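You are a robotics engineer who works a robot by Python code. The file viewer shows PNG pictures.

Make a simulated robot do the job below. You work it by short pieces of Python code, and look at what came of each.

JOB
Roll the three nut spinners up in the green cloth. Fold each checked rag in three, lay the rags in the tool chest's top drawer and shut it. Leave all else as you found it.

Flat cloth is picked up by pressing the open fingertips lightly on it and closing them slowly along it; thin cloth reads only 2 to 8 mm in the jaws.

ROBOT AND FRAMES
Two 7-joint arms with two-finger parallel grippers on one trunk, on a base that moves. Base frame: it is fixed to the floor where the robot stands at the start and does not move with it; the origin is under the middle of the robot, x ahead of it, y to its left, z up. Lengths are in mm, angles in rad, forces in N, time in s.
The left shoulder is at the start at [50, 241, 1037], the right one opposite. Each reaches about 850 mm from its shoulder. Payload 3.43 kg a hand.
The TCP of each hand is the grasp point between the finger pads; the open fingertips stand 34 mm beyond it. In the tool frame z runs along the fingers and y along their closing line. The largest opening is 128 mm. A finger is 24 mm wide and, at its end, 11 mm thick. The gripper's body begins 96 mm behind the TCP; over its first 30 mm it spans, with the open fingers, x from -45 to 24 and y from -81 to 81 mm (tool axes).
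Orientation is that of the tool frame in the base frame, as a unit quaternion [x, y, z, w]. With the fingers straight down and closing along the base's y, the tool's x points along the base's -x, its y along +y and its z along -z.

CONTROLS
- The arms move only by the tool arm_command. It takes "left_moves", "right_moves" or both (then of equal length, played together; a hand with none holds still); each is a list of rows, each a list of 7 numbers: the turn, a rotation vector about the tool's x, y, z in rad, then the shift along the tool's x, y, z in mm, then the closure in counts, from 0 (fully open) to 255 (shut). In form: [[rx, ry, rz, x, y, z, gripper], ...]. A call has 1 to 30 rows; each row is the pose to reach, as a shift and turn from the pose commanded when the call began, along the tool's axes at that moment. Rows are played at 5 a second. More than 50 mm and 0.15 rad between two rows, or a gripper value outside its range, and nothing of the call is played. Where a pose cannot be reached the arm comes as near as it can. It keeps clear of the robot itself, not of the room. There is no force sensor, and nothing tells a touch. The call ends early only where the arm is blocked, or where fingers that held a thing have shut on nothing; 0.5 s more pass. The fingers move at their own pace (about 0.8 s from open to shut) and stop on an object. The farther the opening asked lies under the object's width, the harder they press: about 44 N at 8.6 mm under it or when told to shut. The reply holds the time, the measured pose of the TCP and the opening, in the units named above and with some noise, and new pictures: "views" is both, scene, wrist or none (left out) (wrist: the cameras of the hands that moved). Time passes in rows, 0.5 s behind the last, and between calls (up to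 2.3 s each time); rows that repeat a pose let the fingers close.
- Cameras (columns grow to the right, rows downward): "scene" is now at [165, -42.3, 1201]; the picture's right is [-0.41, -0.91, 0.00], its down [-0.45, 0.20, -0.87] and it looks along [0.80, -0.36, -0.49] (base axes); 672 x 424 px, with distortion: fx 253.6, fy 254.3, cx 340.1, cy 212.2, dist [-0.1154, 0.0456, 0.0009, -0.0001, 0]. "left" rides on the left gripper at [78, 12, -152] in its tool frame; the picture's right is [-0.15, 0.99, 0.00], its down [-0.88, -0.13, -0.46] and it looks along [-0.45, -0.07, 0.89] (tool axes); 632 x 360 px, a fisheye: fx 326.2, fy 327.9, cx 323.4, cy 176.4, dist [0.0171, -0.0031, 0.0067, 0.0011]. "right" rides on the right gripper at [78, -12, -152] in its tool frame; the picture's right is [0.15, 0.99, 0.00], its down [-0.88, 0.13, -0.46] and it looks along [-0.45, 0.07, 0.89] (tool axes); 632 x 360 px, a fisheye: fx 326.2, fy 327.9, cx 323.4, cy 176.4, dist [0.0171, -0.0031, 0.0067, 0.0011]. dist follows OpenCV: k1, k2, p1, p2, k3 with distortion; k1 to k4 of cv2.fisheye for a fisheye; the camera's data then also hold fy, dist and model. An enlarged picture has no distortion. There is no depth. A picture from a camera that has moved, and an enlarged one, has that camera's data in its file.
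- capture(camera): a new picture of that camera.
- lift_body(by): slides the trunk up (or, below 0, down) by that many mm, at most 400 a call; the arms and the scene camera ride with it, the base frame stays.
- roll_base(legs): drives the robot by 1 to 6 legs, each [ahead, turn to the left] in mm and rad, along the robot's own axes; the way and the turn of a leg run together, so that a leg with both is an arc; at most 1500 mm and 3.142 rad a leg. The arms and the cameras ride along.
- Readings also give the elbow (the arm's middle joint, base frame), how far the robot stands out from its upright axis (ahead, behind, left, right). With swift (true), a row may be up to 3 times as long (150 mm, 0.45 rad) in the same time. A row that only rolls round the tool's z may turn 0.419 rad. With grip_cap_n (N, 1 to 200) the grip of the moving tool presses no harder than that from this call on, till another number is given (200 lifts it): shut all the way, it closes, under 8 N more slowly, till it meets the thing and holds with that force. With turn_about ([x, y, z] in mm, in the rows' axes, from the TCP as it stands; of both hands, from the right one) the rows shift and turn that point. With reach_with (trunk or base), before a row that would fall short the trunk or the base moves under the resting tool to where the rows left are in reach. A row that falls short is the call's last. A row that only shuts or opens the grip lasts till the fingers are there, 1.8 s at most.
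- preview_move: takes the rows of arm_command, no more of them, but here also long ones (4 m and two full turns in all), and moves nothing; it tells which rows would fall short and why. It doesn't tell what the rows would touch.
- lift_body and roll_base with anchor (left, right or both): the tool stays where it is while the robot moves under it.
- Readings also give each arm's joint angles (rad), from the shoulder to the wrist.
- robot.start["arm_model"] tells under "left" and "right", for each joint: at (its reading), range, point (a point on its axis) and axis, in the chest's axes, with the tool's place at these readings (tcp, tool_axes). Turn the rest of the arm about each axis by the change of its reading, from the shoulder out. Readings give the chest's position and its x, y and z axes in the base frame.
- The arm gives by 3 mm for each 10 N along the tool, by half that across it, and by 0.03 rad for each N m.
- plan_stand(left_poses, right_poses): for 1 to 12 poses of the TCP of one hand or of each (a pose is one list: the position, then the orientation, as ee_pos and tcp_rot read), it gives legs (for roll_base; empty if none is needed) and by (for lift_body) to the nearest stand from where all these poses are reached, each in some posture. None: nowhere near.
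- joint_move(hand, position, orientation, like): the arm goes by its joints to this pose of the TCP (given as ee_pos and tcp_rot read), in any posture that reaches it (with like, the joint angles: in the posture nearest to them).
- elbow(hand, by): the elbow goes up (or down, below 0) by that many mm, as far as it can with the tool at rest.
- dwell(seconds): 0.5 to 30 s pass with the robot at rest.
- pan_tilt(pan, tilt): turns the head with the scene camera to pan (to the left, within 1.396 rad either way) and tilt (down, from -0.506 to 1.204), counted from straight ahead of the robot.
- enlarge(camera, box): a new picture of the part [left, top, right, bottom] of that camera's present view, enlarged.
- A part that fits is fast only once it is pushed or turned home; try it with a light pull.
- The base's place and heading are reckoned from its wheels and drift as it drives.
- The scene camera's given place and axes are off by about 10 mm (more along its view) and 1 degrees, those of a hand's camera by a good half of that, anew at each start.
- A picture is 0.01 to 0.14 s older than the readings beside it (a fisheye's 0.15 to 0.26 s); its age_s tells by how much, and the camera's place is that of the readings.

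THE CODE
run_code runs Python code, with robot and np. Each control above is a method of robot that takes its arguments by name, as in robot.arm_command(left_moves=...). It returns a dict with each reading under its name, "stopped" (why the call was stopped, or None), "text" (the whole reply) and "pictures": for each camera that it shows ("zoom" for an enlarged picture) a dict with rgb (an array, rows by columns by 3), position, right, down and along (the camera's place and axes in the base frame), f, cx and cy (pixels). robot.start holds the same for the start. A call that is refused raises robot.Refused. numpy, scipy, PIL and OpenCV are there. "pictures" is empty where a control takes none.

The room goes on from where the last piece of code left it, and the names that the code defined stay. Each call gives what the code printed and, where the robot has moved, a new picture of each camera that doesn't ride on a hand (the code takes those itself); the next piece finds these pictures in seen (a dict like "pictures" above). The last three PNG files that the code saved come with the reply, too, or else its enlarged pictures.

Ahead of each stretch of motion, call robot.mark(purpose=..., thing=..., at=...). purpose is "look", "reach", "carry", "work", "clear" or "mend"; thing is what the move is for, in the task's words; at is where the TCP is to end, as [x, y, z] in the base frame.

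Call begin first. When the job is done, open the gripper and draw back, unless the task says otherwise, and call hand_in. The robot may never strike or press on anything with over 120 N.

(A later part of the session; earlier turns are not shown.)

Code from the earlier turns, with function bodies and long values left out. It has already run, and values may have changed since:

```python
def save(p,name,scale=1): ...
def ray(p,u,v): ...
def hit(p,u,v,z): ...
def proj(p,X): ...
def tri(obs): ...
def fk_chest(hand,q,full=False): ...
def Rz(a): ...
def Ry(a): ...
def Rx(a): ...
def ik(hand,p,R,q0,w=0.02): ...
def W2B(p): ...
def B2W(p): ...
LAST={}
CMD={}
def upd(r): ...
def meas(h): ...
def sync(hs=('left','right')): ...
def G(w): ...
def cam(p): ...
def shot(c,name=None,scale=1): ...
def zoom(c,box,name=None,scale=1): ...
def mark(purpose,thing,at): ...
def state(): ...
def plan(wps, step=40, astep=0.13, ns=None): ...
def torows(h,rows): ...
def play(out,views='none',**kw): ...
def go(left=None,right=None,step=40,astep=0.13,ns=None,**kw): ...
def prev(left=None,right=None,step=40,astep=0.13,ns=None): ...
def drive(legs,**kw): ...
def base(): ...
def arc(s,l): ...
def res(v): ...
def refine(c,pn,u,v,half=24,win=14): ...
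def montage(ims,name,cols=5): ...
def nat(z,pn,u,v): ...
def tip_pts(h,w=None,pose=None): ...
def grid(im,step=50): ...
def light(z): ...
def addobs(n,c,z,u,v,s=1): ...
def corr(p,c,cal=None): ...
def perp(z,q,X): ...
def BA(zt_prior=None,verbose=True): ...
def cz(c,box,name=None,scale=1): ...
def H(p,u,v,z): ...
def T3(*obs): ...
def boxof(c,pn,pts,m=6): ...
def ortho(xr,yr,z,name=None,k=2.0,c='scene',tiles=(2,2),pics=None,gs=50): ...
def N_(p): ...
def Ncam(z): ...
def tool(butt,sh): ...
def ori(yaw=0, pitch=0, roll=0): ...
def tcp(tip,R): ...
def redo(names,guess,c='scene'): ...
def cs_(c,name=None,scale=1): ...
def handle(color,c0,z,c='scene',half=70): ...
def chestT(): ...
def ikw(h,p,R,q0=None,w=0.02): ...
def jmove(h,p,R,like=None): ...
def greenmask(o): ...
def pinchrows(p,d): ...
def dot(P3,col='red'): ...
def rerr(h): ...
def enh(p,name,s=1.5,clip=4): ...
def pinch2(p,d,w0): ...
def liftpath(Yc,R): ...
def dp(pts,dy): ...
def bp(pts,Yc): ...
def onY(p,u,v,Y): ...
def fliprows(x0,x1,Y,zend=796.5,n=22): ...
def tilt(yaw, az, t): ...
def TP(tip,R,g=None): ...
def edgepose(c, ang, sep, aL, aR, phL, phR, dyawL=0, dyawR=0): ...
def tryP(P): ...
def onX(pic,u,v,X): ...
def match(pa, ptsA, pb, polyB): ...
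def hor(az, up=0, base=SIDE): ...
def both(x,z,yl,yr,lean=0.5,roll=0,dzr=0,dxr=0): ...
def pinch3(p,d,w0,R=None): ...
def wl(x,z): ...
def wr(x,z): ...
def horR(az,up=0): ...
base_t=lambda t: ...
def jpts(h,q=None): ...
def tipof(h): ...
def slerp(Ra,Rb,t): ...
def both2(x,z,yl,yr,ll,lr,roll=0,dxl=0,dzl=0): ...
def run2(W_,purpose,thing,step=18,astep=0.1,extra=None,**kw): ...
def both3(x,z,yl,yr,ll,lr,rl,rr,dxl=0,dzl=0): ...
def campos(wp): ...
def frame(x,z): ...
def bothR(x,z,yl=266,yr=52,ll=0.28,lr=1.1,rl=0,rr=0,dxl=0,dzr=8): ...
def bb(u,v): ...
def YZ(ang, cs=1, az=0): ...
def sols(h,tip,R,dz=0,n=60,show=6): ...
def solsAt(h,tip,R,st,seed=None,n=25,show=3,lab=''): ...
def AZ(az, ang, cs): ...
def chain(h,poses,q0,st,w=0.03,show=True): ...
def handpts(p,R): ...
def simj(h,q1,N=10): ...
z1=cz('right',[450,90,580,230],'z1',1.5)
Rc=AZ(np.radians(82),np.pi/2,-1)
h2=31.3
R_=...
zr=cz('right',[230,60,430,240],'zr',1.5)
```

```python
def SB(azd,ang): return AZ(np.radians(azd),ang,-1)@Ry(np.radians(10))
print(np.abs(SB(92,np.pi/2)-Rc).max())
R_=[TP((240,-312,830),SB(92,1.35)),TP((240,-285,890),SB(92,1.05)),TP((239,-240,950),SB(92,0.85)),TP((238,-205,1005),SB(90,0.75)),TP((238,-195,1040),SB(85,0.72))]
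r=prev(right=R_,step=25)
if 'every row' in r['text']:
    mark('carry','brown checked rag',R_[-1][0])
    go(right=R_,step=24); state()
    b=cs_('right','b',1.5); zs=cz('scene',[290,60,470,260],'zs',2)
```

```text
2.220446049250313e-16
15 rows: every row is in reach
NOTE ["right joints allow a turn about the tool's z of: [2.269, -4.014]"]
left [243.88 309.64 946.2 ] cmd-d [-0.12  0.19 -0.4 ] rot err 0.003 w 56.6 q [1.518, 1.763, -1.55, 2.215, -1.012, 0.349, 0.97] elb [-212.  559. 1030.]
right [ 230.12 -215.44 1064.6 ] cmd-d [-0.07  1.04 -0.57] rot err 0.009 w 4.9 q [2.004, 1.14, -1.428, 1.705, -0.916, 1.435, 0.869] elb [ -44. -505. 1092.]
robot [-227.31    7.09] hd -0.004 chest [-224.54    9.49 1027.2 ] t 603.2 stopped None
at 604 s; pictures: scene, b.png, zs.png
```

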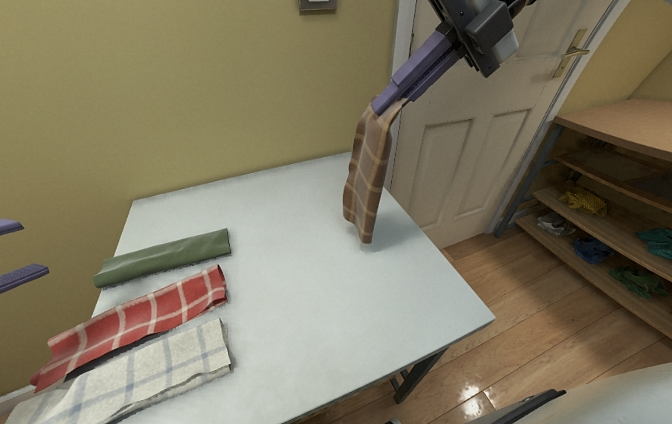

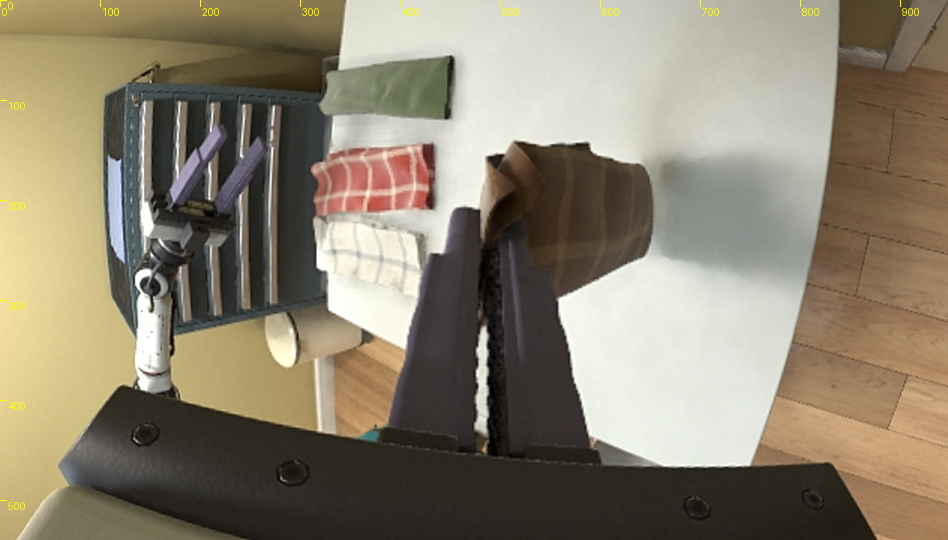

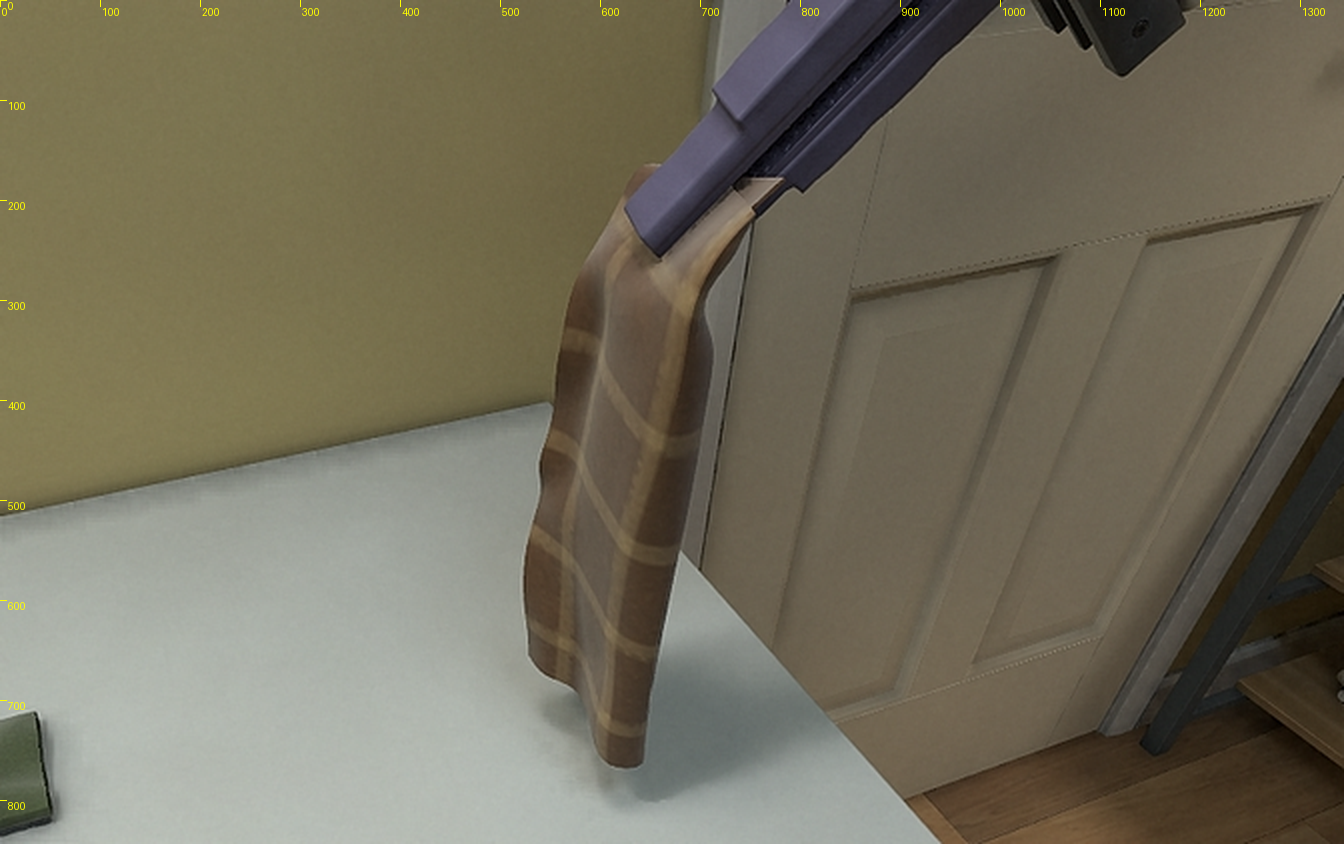

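```python
R_=[TP((215,-260,1052),SB(60,0.72)),TP((175,-320,1060),SB(35,0.72))]
r=prev(right=R_,step=25)
s=(-227.3,7.1,-0.004)
legs=[[-105,0],[0,1.42],[215,0]]
for l in legs: s=arc(s,l); print(np.round(s,2))
if 'every row' in r['text']:
    mark('carry','brown checked rag',(130,550,1190))
    go(right=R_,step=25,astep=0.11)
    r=robot.lift_body(by=110); upd(r); sync()
    r=robot.pan_tilt(pan=-0.1,tilt=0.55); upd(r)
    drive(legs); state()
```

```text
8 rows: every row is in reach
[-332.3     7.52   -0.  ]
[-332.3     7.52    1.42]
[-299.15  219.95    1.42]
NOTE ["right joints allow a turn about the tool's z of: [1.222, -4.712]"]
[] None
left [-496.01  733.38 1055.8 ] cmd-d [0. 0. 0.] rot err 0.000 w 56.6 q [1.497, 1.763, -1.529, 2.213, -1.005, 0.347, 0.965] elb [-826.  332. 1140.]
right [ 112.37  525.93 1194.8 ] cmd-d [0. 0. 0.] rot err 0.000 w 4.9 q [2.271, 1.503, -1.351, 2.133, -1.271, 1.613, 1.768] elb [ 265.  189. 1166.]
robot [-288.26  216.88] hd 1.375 chest [-288.67  216.94 1136.6 ] t 616.6 stopped None
at 617 s; pictures: scene
```

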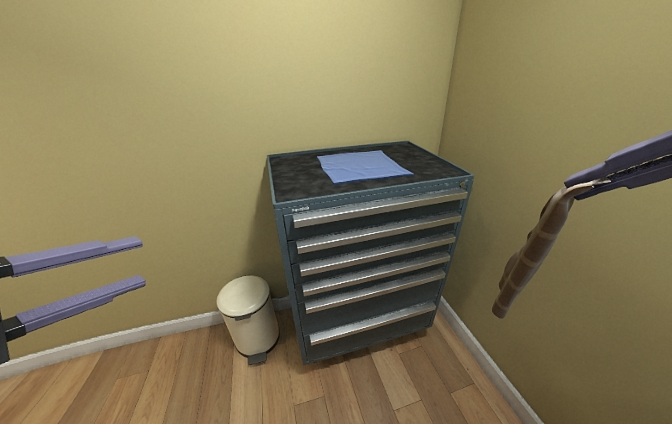

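```python
zs=cz('scene',[262,160,482,260],'zs',2); c=cs_('left','c',1.5); b=cs_('right','b',1.5)
```

```text
at 618 s; pictures: zs.png, c.png, b.png
```

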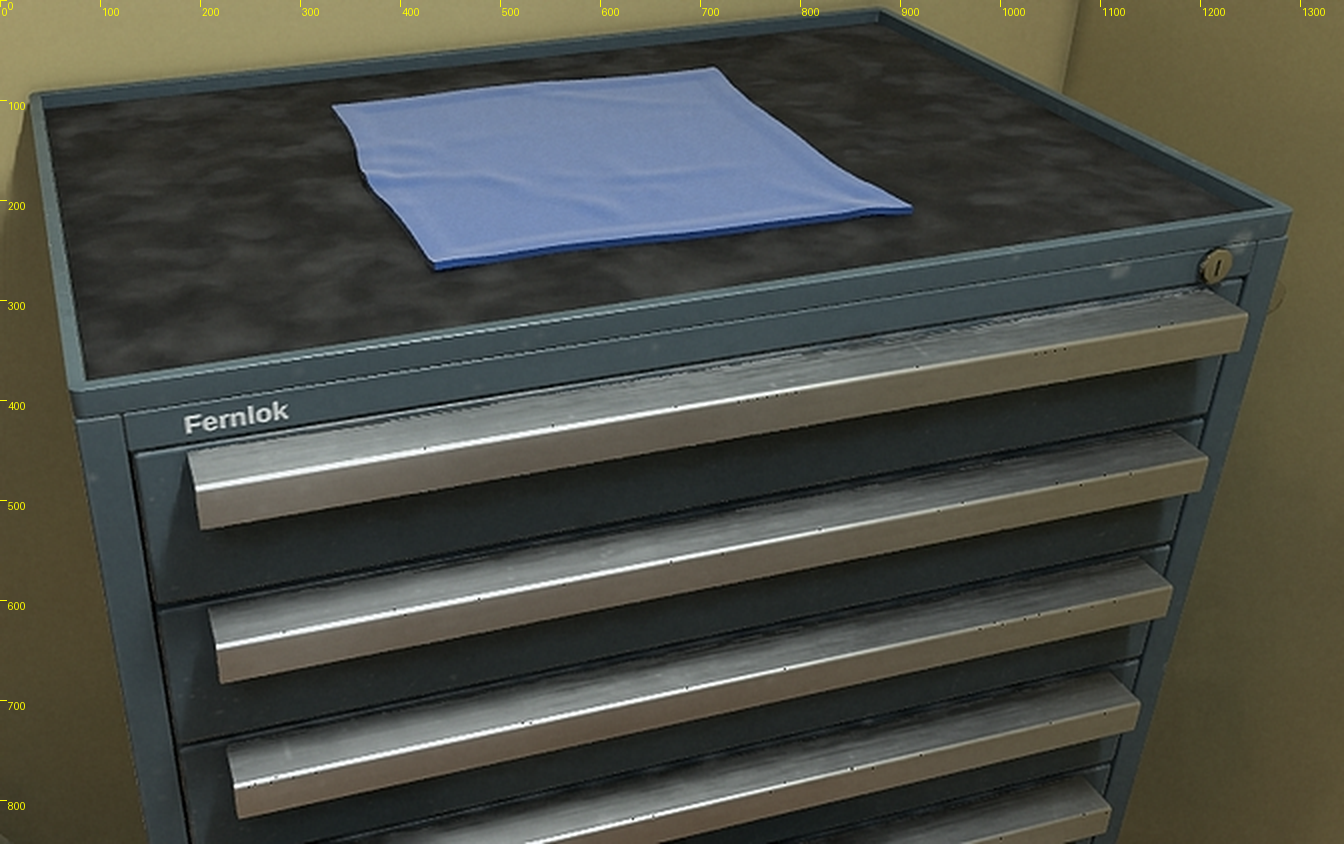

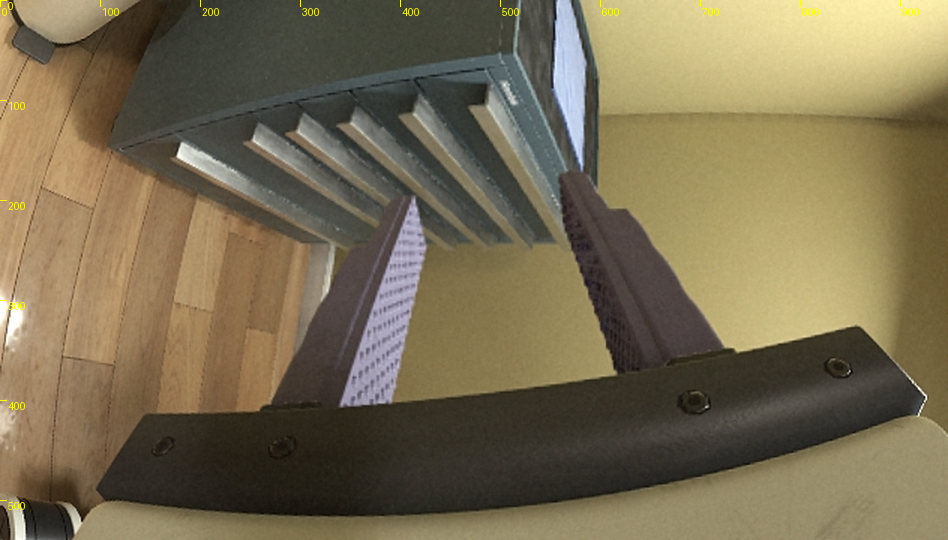

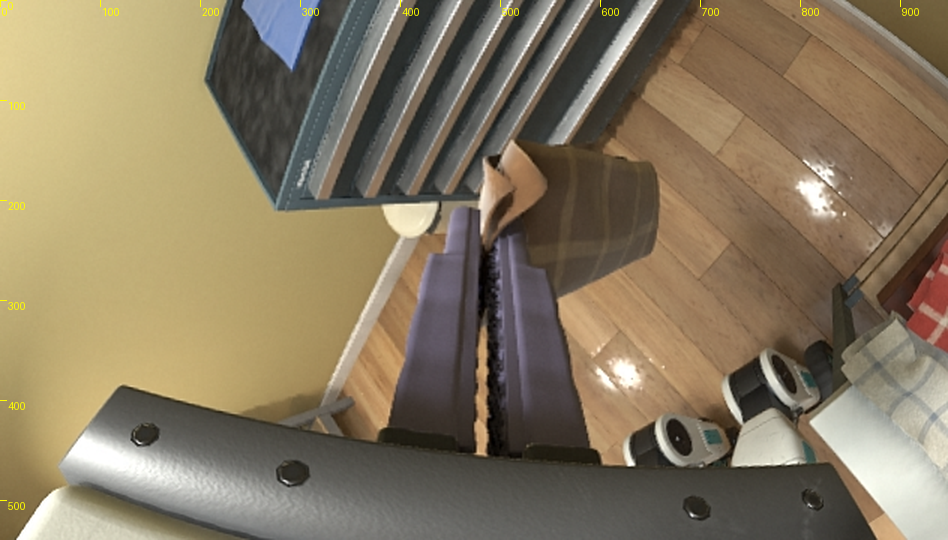

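```python
zl=cz('left',[260,25,370,125],'zl',2)
print('rail L top',T3((zs,194,487),(c,485,105)),'R top',H(zs,1246,313,929),'L top',H(zs,194,487,929),'chest FL',H(zs,70,385,969),'FR',H(zs,1292,210,969),'BL',H(zs,30,94,969))
```

```text
rail L top (array([-197.66,  980.63,  925.68]), [2.8, 2.8]) R top [390.1  967.05 929.  ] L top [-197.76  980.51  929.  ] chest FL [-244.19 1023.57  969.  ] FR [ 444.21 1004.23  969.  ] BL [-228.65 1480.58  969.  ]
at 618 s; pictures: zl.png
```

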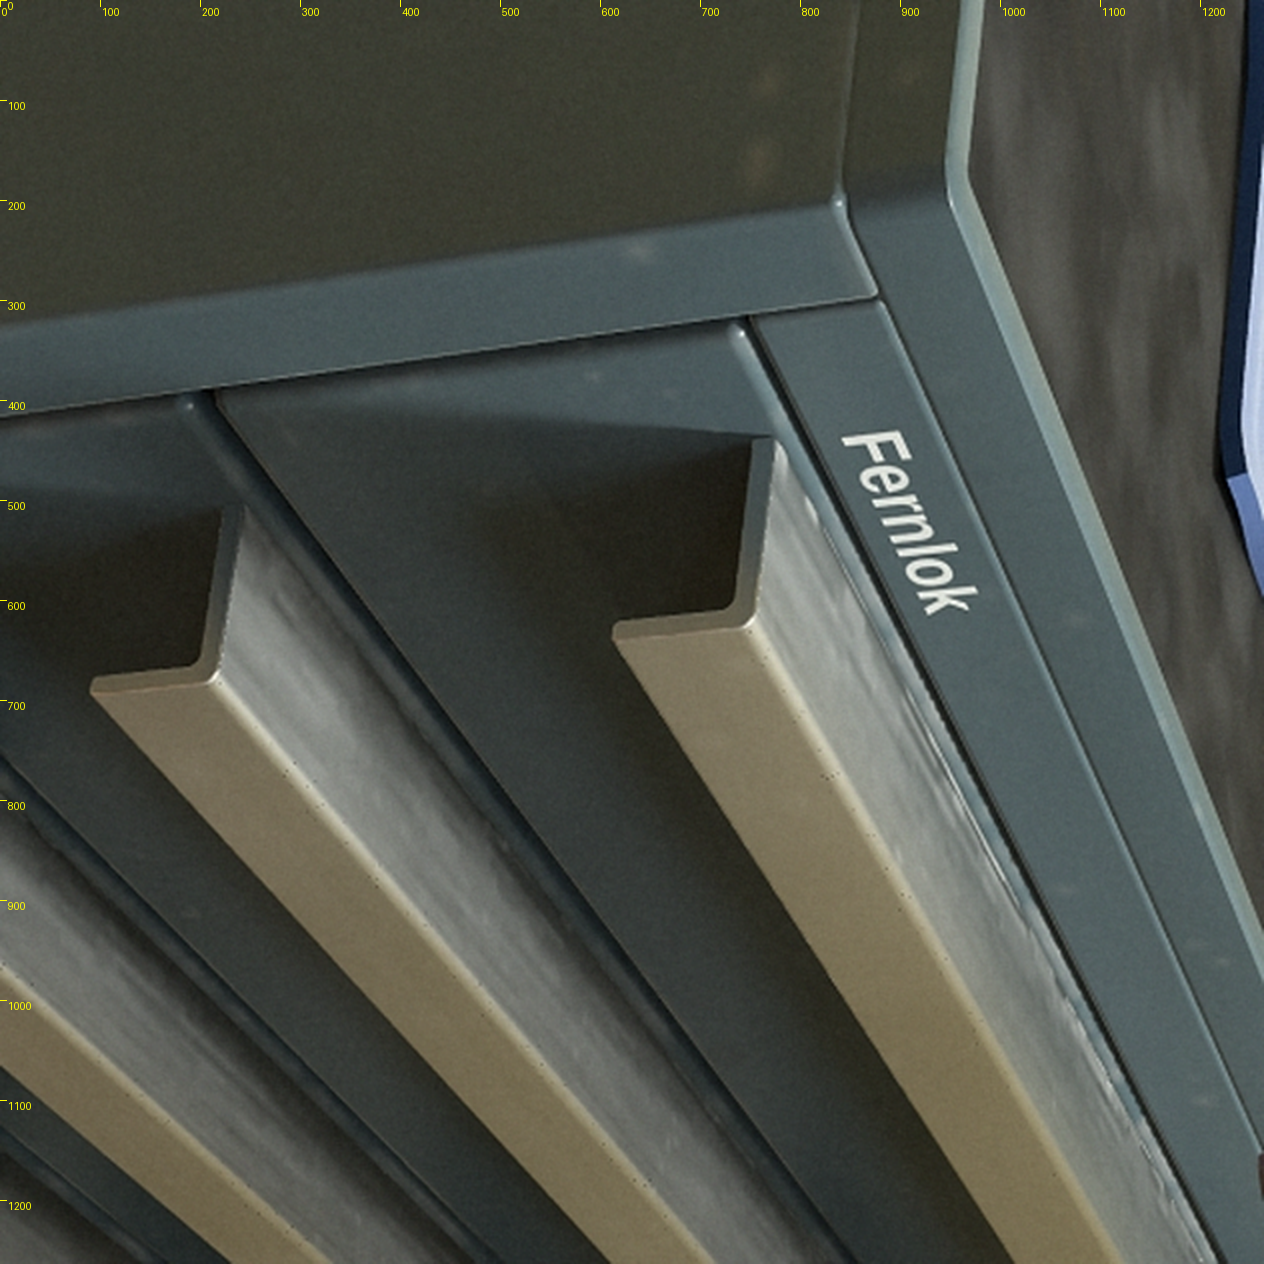

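```python
az=np.radians(52); Rg=AZ(az,np.pi/2,1); dz_=Rg[:,2]
tg=np.array([-130,1001,915.])
R0=CMD['left'][1]
L=[TP((-310,830,975),slerp(R0,Rg,0.6),G(56)),TP(tg-85*dz_,Rg,G(56))]
r=prev(left=L+[TP(tg,Rg),TP(tg+[-10,-340,0],Rg)],step=45)
r2=prev(left=L,step=40)
if 'every row' in r['text'] and 'every row' in r2['text']:
    mark('reach','tool chest, top drawer rail',tcp(tg,Rg))
    go(left=L,step=40); state()
    zl2=cz('left',[220,0,460,240],'zl2',2)
```

```text
33 rows: left hand would fall short: row 27 (row 27: the arm would meet the robot's body; short by 12.0 mm and 0.0 rad; another posture of the arm reaches the last pose; with reach_with the robot looks for a place from which the rows are in reach)
10 rows: every row is in reach
at 618 s; pictures: scene
```

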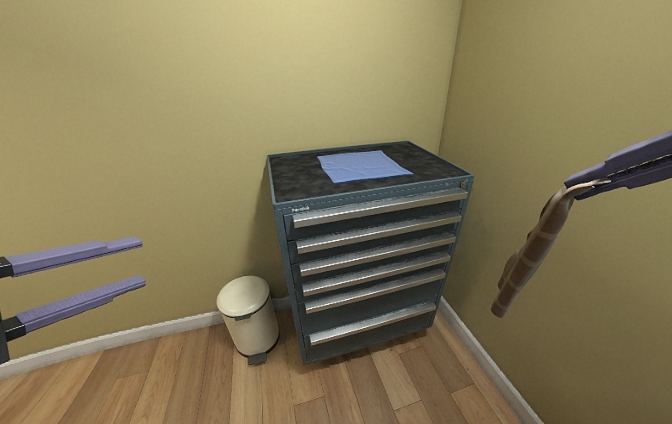

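```python
for azd,X in [(52,-160),(45,-150),(45,-165),(58,-165)]:
    Rg=AZ(np.radians(azd),np.pi/2,1); dz_=Rg[:,2]; tg=np.array([X,1001,915.])
    L=[TP((-330,830,975),slerp(R0,Rg,0.6),G(56)),TP(tg-85*dz_,Rg,G(56))]
    print(azd,X,end=' '); r=prev(left=L+[TP(tg,Rg),TP(tg+[-10,-340,0],Rg)],step=45)
```

```text
52 -160 31 rows: left hand would fall short: row 29 (row 29: the arm would meet the robot's body; short by 11.0 mm and 0.0 rad; another posture of the arm reaches the last pose; with reach_with the robot looks for a place from which the rows are in reach)
45 -150 30 rows: left hand would fall short: row 29, 30 (row 29: the arm would meet the robot's body; short by 11.0 mm and 0.0 rad; another posture of the arm reaches the last pose; with reach_with the robot looks for a place from which the rows are in reach)
45 -165 30 rows: left hand would fall short: row 30 (row 30: the arm would meet the robot's body; short by 36.0 mm and 0.0 rad; another posture of the arm reaches the last pose; with reach_with the robot looks for a place from which the rows are in reach)
58 -165 31 rows: left hand would fall short: row 29 (row 29: the arm would meet the robot's body; short by 22.0 mm and 0.0 rad; another posture of the arm reaches the last pose; with reach_with the robot looks for a place from which the rows are in reach)
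at 618 s; pictures: scene
```

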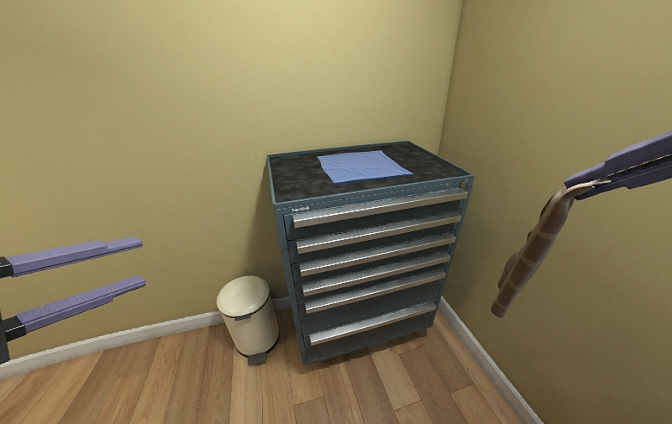

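```python
Rg=AZ(np.radians(52),np.pi/2,1); dz_=Rg[:,2]; tg=np.array([-150,1001,915.])
L=[TP((-330,830,975),slerp(R0,Rg,0.6),G(56)),TP(tg-80*dz_,Rg,G(56))]
r=prev(left=L,step=40)
if 'every row' in r['text']:
    mark('reach','tool chest, top drawer rail',tcp(tg,Rg))
    go(left=L,step=40); state()
    zl2=cz('left',[200,0,440,240],'zl2',2); zs=cz('scene',[255,185,345,260],'zs',2)
```

```text
10 rows: every row is in reach
NOTE ["left joints allow a turn about the tool's z of: [4.712, -2.443]"]
left [-221.28  910.81  914.7 ] cmd-d [-1.09 -0.35 -0.3 ] rot err 0.001 w 56.6 q [0.524, 0.248, -0.564, 1.403, -2.819, 0.169, 1.716] elb [-549.  488.  883.]
right [ 112.43  526.24 1194.9 ] cmd-d [0.07 0.31 0.1 ] rot err 0.000 w 4.9 q [2.302, 1.504, -1.382, 2.133, -1.269, 1.609, 1.766] elb [ 265.  189. 1166.]
robot [-288.11  217.4 ] hd 1.375 chest [-288.6   217.25 1136.7 ] t 622.4 stopped None
at 622 s; pictures: scene, zl2.png, zs.png
```

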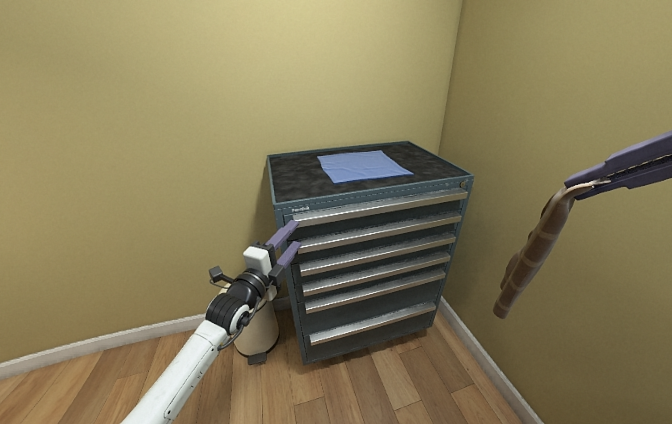

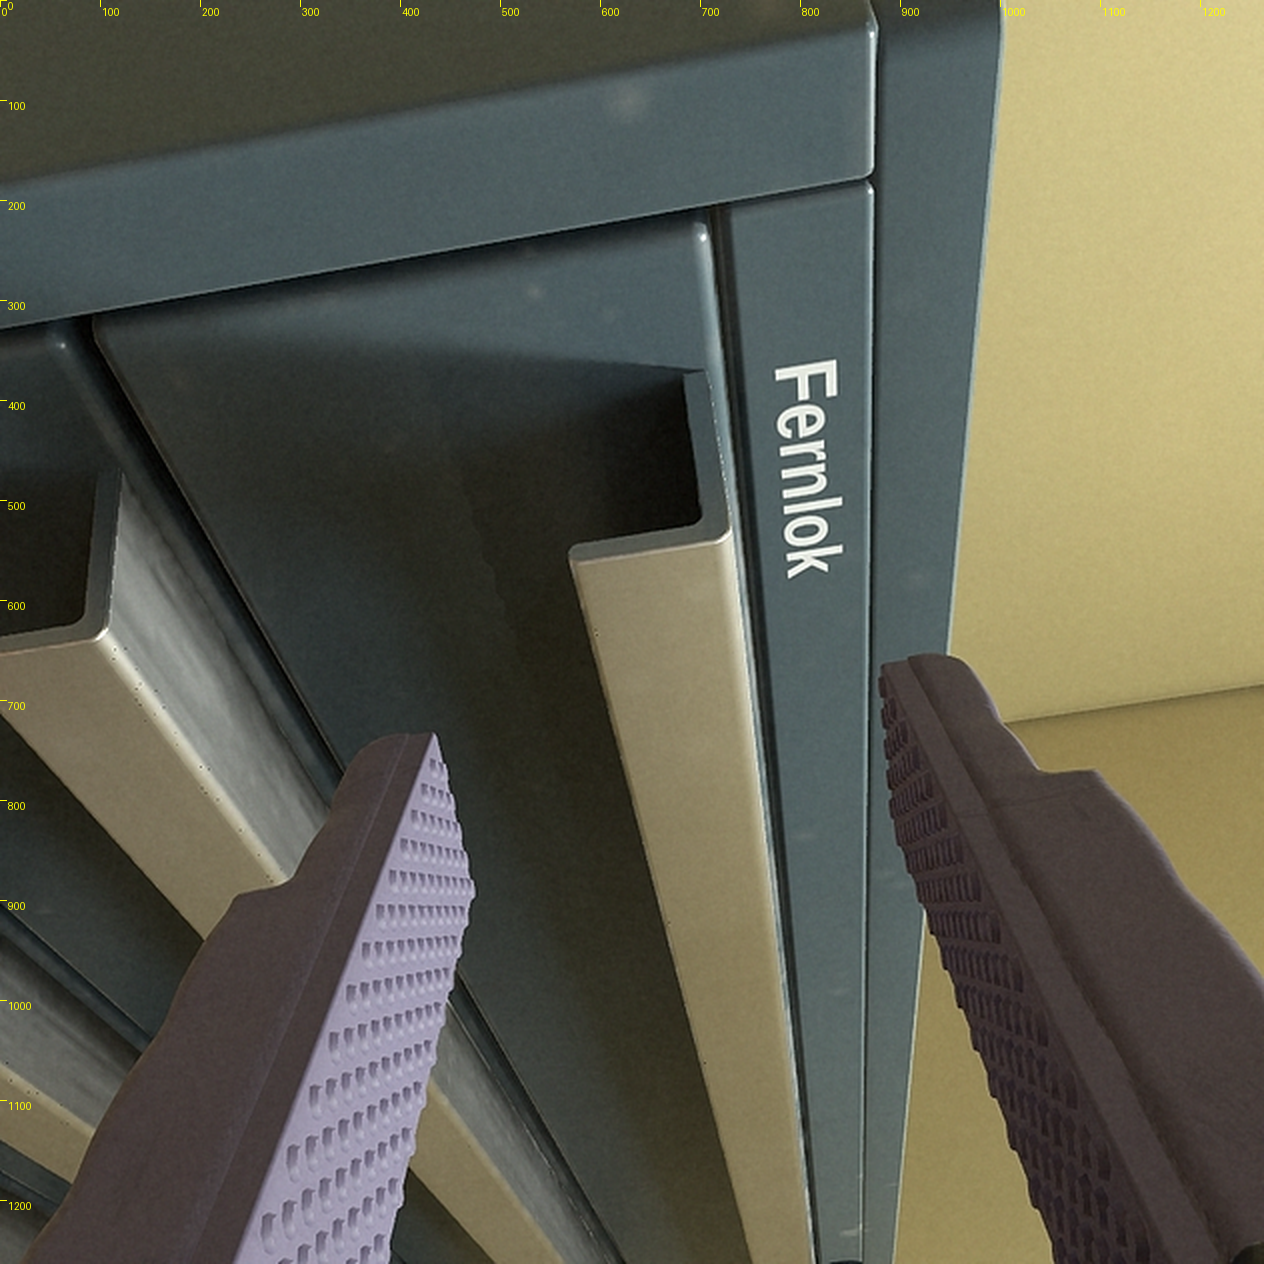

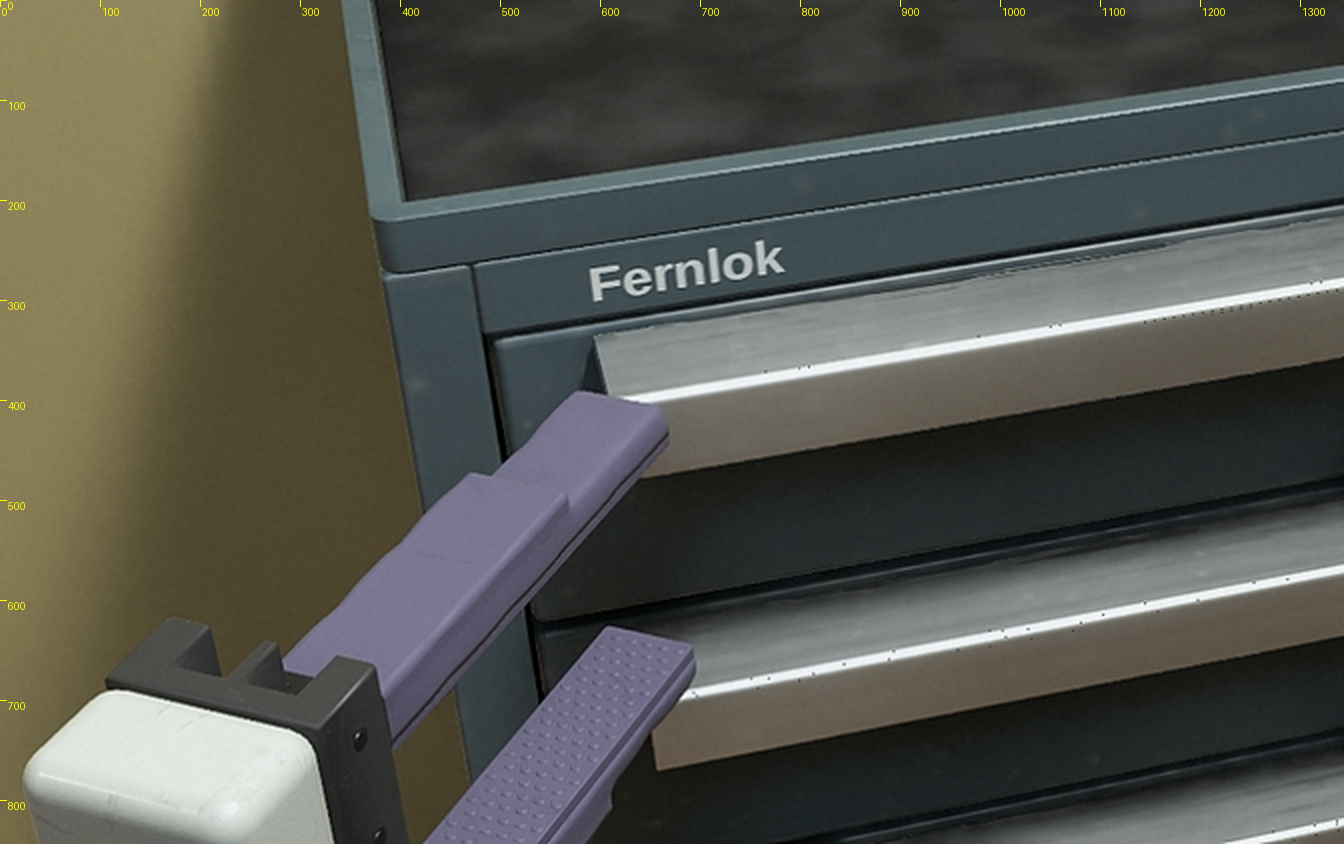

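```python
print('lip bottom',T3((zl2,571,561),(zl,614,639)),'top front',T3((zl2,729,540),(zl,752,623)),'top back',T3((zl2,706,370),(zl,775,436)))
print('top back (scene)',T3((zl2,706,370),(zs,596,337)),'k',T3((zl2,790,577),(zs,785,272)),'F',T3((zl2,836,362),(zs,589,267)),'corner',T3((zl2,712,205),(zs,490,335)),'bottom corner',T3((zl2,92,312),(zs,535,623)))
```

```text
lip bottom (array([-200.22,  975.98,  905.15]), [1.1, 1.1]) top front (array([-198.65,  976.99,  927.52]), [0.8, 0.8]) top back (array([-198.96, 1008.85,  928.03]), [0.9, 0.9])
top back (scene) (array([-195.17, 1013.81,  927.68]), [0.1, 0.1]) k (array([-145.47, 1010.84,  938.79]), [0.2, 0.2]) F (array([-194.42, 1012.63,  948.16]), [0.7, 0.7]) corner (array([-221.14, 1017.71,  931.23]), [0.0, 0.0]) bottom corner (array([-220.47, 1017.96,  840.53]), [0.7, 0.7])
at 622 s; pictures: none, as the robot has not moved
```

```python
tg=np.array([-150,999.5,916.5]); pd=np.array([-0.028,-1,0]); pd/=np.linalg.norm(pd)
mark('reach','tool chest, top drawer rail',tcp(tg,Rg))
go(left=[TP(tg-35*dz_,Rg,G(50)),TP(tg,Rg,G(44)),(None,None,255)],step=22); state()
if 18<LAST['left_gripper_width']<26 and not LAST['stopped']:
    mark('work','tool chest, open the top drawer',tcp(tg+295*pd,Rg))
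    go(left=[TP(tg+30*pd,Rg)],step=6); state()
    zl2=cz('left',[200,0,440,240],'zl2',1.5); zs=cz('scene',[255,175,365,260],'zs',1.5)
```

```text
NOTE ["left joints allow a turn about the tool's z of: [4.887, -2.793]"]
left [-171.5   972.33  916.2 ] cmd-d [-0.57 -0.38 -0.3 ] rot err 0.003 w 23.6 q [0.794, 0.113, -0.696, 0.96, -2.508, 0.007, 1.484] elb [-494.  543.  931.]
right [ 112.51  526.45 1194.8 ] cmd-d [0.15 0.52 0.  ] rot err 0.000 w 4.9 q [2.302, 1.504, -1.382, 2.133, -1.271, 1.609, 1.766] elb [ 265.  189. 1166.]
robot [-288.11  217.4 ] hd 1.375 chest [-288.52  217.46 1136.9 ] t 624.6 stopped None
NOTE ["left joints allow a turn about the tool's z of: [4.712, -1.92]"]
left [-172.59  943.25  916.2 ] cmd-d [-0.81  0.54 -0.3 ] rot err 0.002 w 23.6 q [0.641, 0.066, -0.513, 1.145, -2.494, 0.122, 1.274] elb [-489.  510.  899.]
right [ 112.66  526.97 1194.6 ] cmd-d [ 0.29  1.04 -0.2 ] rot err 0.000 w 4.9 q [2.3, 1.504, -1.384, 2.135, -1.271, 1.609, 1.766] elb [ 265.  189. 1167.]
robot [-288.11  217.4 ] hd 1.375 chest [-288.46  217.87 1137.1 ] t 626.1 stopped None
at 626 s; pictures: scene, zl2.png, zs.png
```

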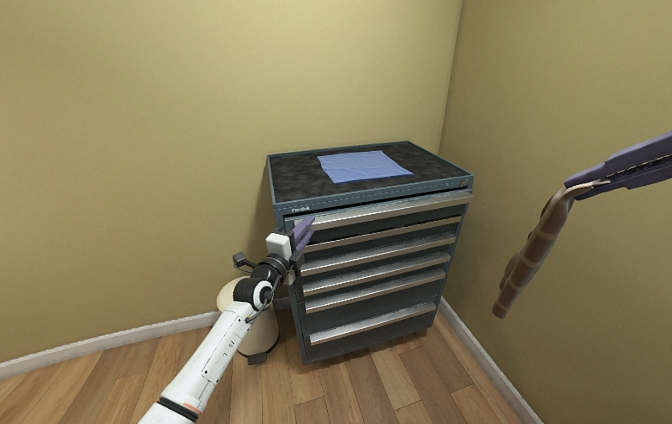

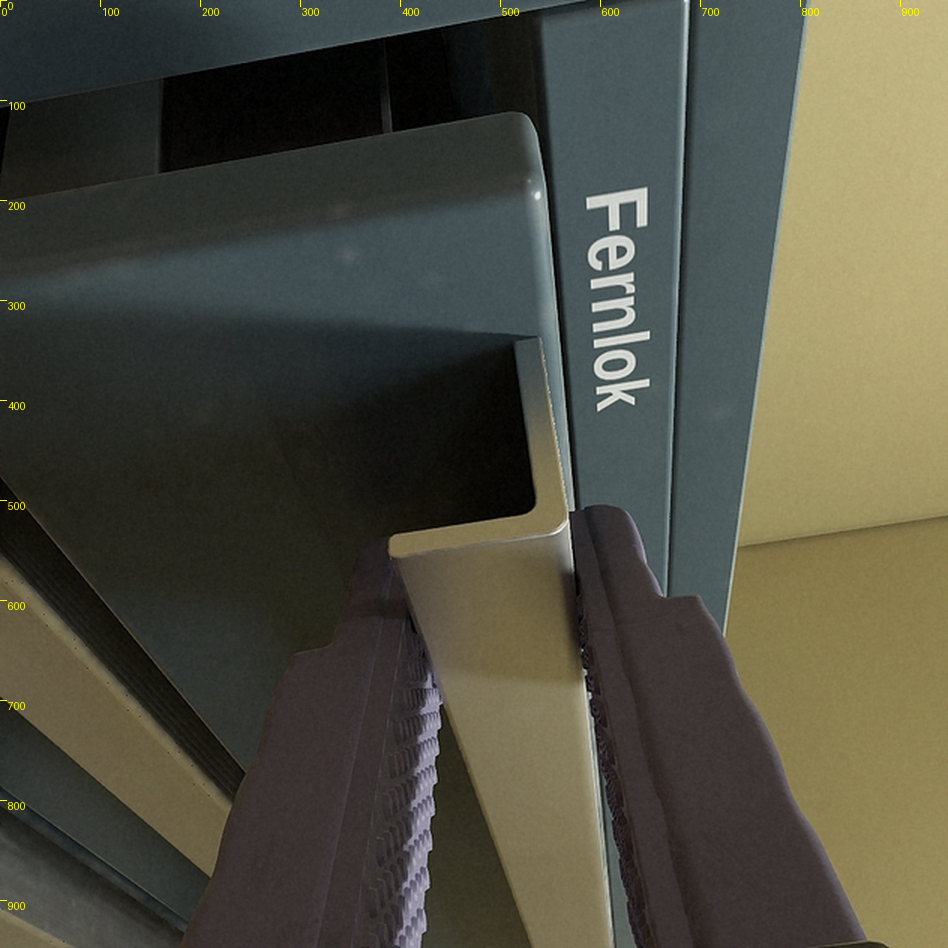

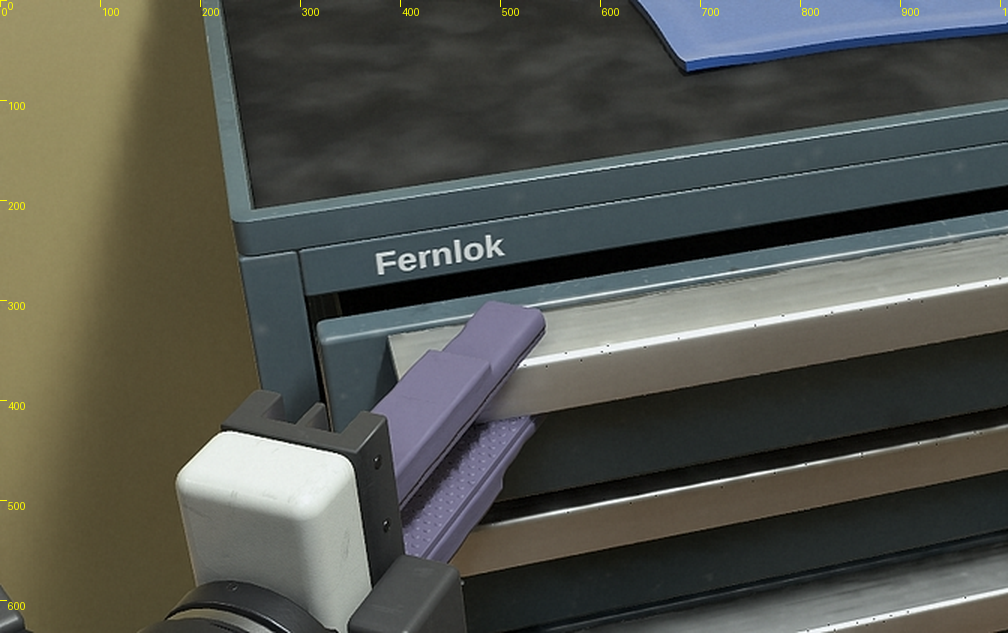

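```python
r=prev(left=[TP(tg+300*pd,Rg)],step=15)
go(left=[TP(tg+220*pd,Rg)],step=16); state()
a=cs_('scene','a',2)
```

```text
18 rows: left hand would fall short: row 10, 11, 12, 13, 14, 15, 16, 17, 18 (row 10: the arm would meet the robot's body; short by 13.0 mm and 0.0 rad; another posture of the arm reaches the last pose; with reach_with the robot looks for a place from which the rows are in reach)
NOTE ["left hand out of reach, approached as far as the arm can: row 9 (row 9: the arm would meet the robot's body; short by 6.0 mm and 0.0 rad)", "left joints allow a turn about the tool's z of: [4.189, 0.0]"]
left [-177.3   806.62  916.3 ] cmd-d [-0.21 53.83 -0.2 ] rot err 0.004 w 23.9 q [0.168, -0.059, -0.37, 1.733, -2.859, 0.349, 1.311] elb [-478.  376.  835.]
right [ 112.27  526.83 1194.9 ] cmd-d [-0.09  0.9   0.1 ] rot err 0.000 w 4.9 q [2.302, 1.504, -1.382, 2.133, -1.271, 1.609, 1.766] elb [ 265.  189. 1167.]
robot [-288.21  217.39] hd 1.375 chest [-288.65  217.75 1137.  ] t 628.2 stopped None
at 628 s; pictures: scene, a.png
```

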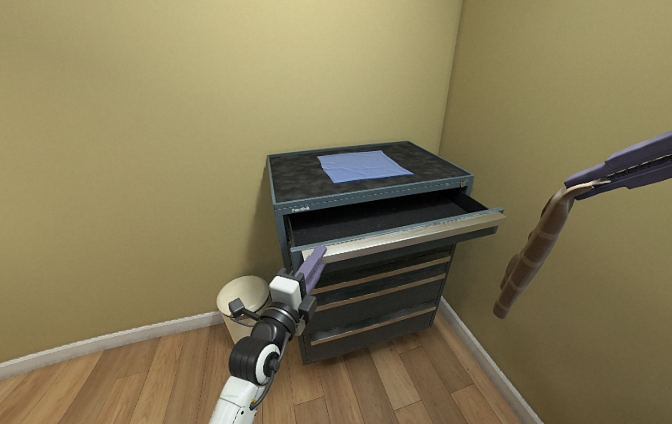

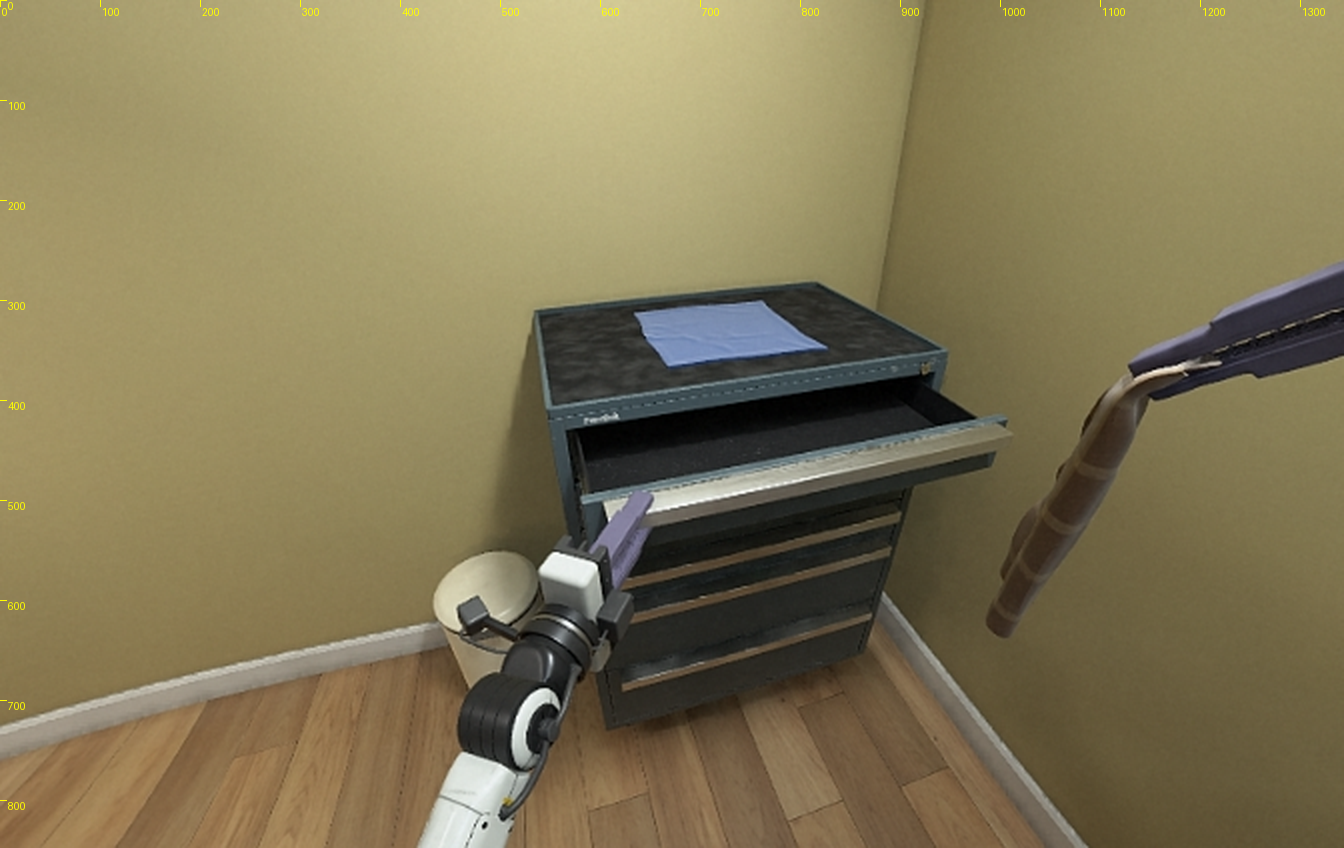

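```python
sync(['left']); print(tipof('left'))
mark('work','tool chest, open the top drawer',tcp(tg+300*pd,Rg))
r=robot.elbow(hand='left',by=120); upd(r); print(r['text'][-400:]); state()
r=prev(left=[TP(tg+305*pd,Rg)],step=15)
```

```text
[-156.45  833.48  916.36]
: 4.9
right_joint angles: [2.3, 1.504, -1.382, 2.133, -1.271, 1.609, 1.766]
right_elbow: [-171.0, -566.0, 1166.0]
trunk travel left (down, up): [-308.0, 93.0]
robot x, y, heading: [-85.6, -19.0, -0.3]
stands out: [640.0, 280.0, 300.0, 610.0]
chest position: [-85.2, -18.4, 1136.9]
chest axes: [[0.9568, -0.2907, -0.0006], [0.2907, 0.9568, -0.0002], [0.0006, 0.0, 1.0]]
head pan, tilt: [-0.101, 0.548]
left [-177.3   806.62  916.2 ] cmd-d [ 0.   0.  -0.1] rot err 0.002 w 23.9 q [0.168, -0.056, -0.372, 1.731, -2.857, 0.347, 1.311] elb [-479.  376.  835.]
right [ 112.27  526.83 1194.7 ] cmd-d [-0.09  0.9  -0.1 ] rot err 0.000 w 4.9 q [2.3, 1.504, -1.382, 2.133, -1.271, 1.609, 1.766] elb [ 265.  189. 1166.]
robot [-288.11  217.4 ] hd 1.375 chest [-288.75  217.74 1136.9 ] t 628.7 stopped None
10 rows: left hand would fall short: row 1, 2, 3, 4, 5, 6, 7, 8, 9, 10 (row 1: the arm would meet the robot's body; short by 14.0 mm and 0.0 rad; another posture of the arm reaches the last pose; with reach_with the robot looks for a place from which the rows are in reach)
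at 629 s; pictures: scene
```

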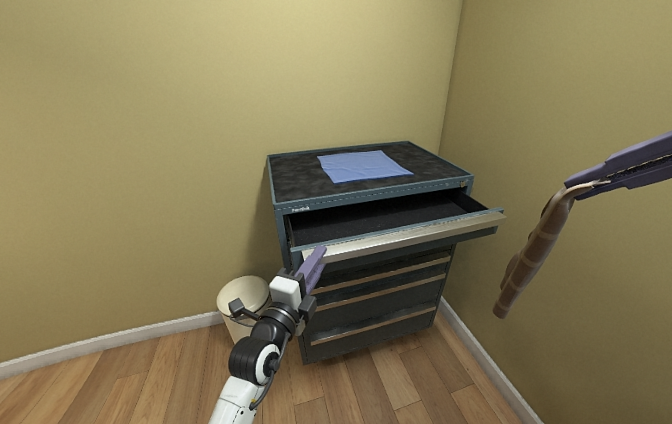

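```python
t0=tipof('left')
for azd in (40,30,22):
    Rn=AZ(np.radians(azd),np.pi/2,1)
    print(azd,end=' '); r=prev(left=[TP(t0+[0,-3,0],Rn),TP(tg+305*pd+[0,-3,0],Rn)],step=15,astep=0.08)
```

```text
40 13 rows: every row is in reach
30 15 rows: every row is in reach
22 17 rows: every row is in reach
at 629 s; pictures: scene
```

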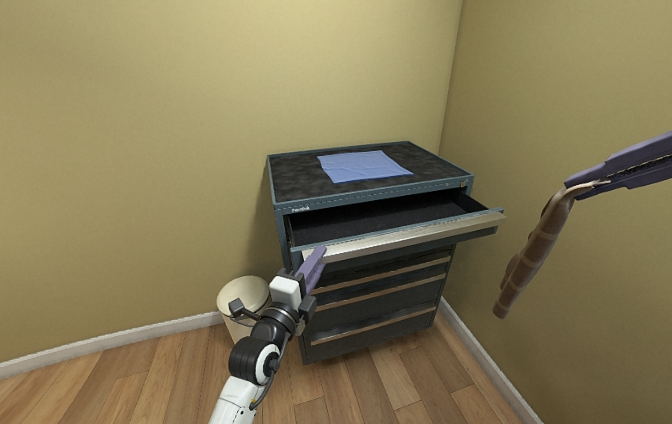

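```python
Rg2=AZ(np.radians(36),np.pi/2,1)
mark('work','tool chest, open the top drawer',tcp(tg+300*pd,Rg2))
go(left=[TP(t0,Rg,G(30)),TP(t0+[0,-3,0],Rg2,G(30)),(None,None,255)],ns=[2,4,1]); print(LAST['left_gripper_width'])
if 18<LAST['left_gripper_width']<26 and not LAST['stopped']:
    go(left=[TP(tg+250*pd+[0,-3,0],Rg2),TP(tg+300*pd+[0,-3,0],Rg2)],ns=[6,6]); state()
    zs=cz('scene',[280,175,560,325],'zs',2); c=cs_('left','c',1.5)
```

```text
NOTE ["left joints allow a turn about the tool's z of: [5.061, -2.094]"]
23.9
NOTE ["left joints allow a turn about the tool's z of: [4.538, -0.873]"]
left [-187.44  677.67  916.2 ] cmd-d [-1.54  1.04 -0.3 ] rot err 0.003 w 23.9 q [-0.028, 0.26, -0.515, 2.073, -2.51, 0.365, 1.187] elb [-583.  334.  835.]
right [ 112.05  527.   1194.9 ] cmd-d [-0.31  1.07  0.1 ] rot err 0.000 w 4.9 q [2.3, 1.504, -1.384, 2.135, -1.271, 1.609, 1.766] elb [ 265.  189. 1167.]
robot [-291.78  218.83] hd 1.379 chest [-288.87  217.93 1137.1 ] t 633.8 stopped None
at 634 s; pictures: scene, zs.png, c.png
```

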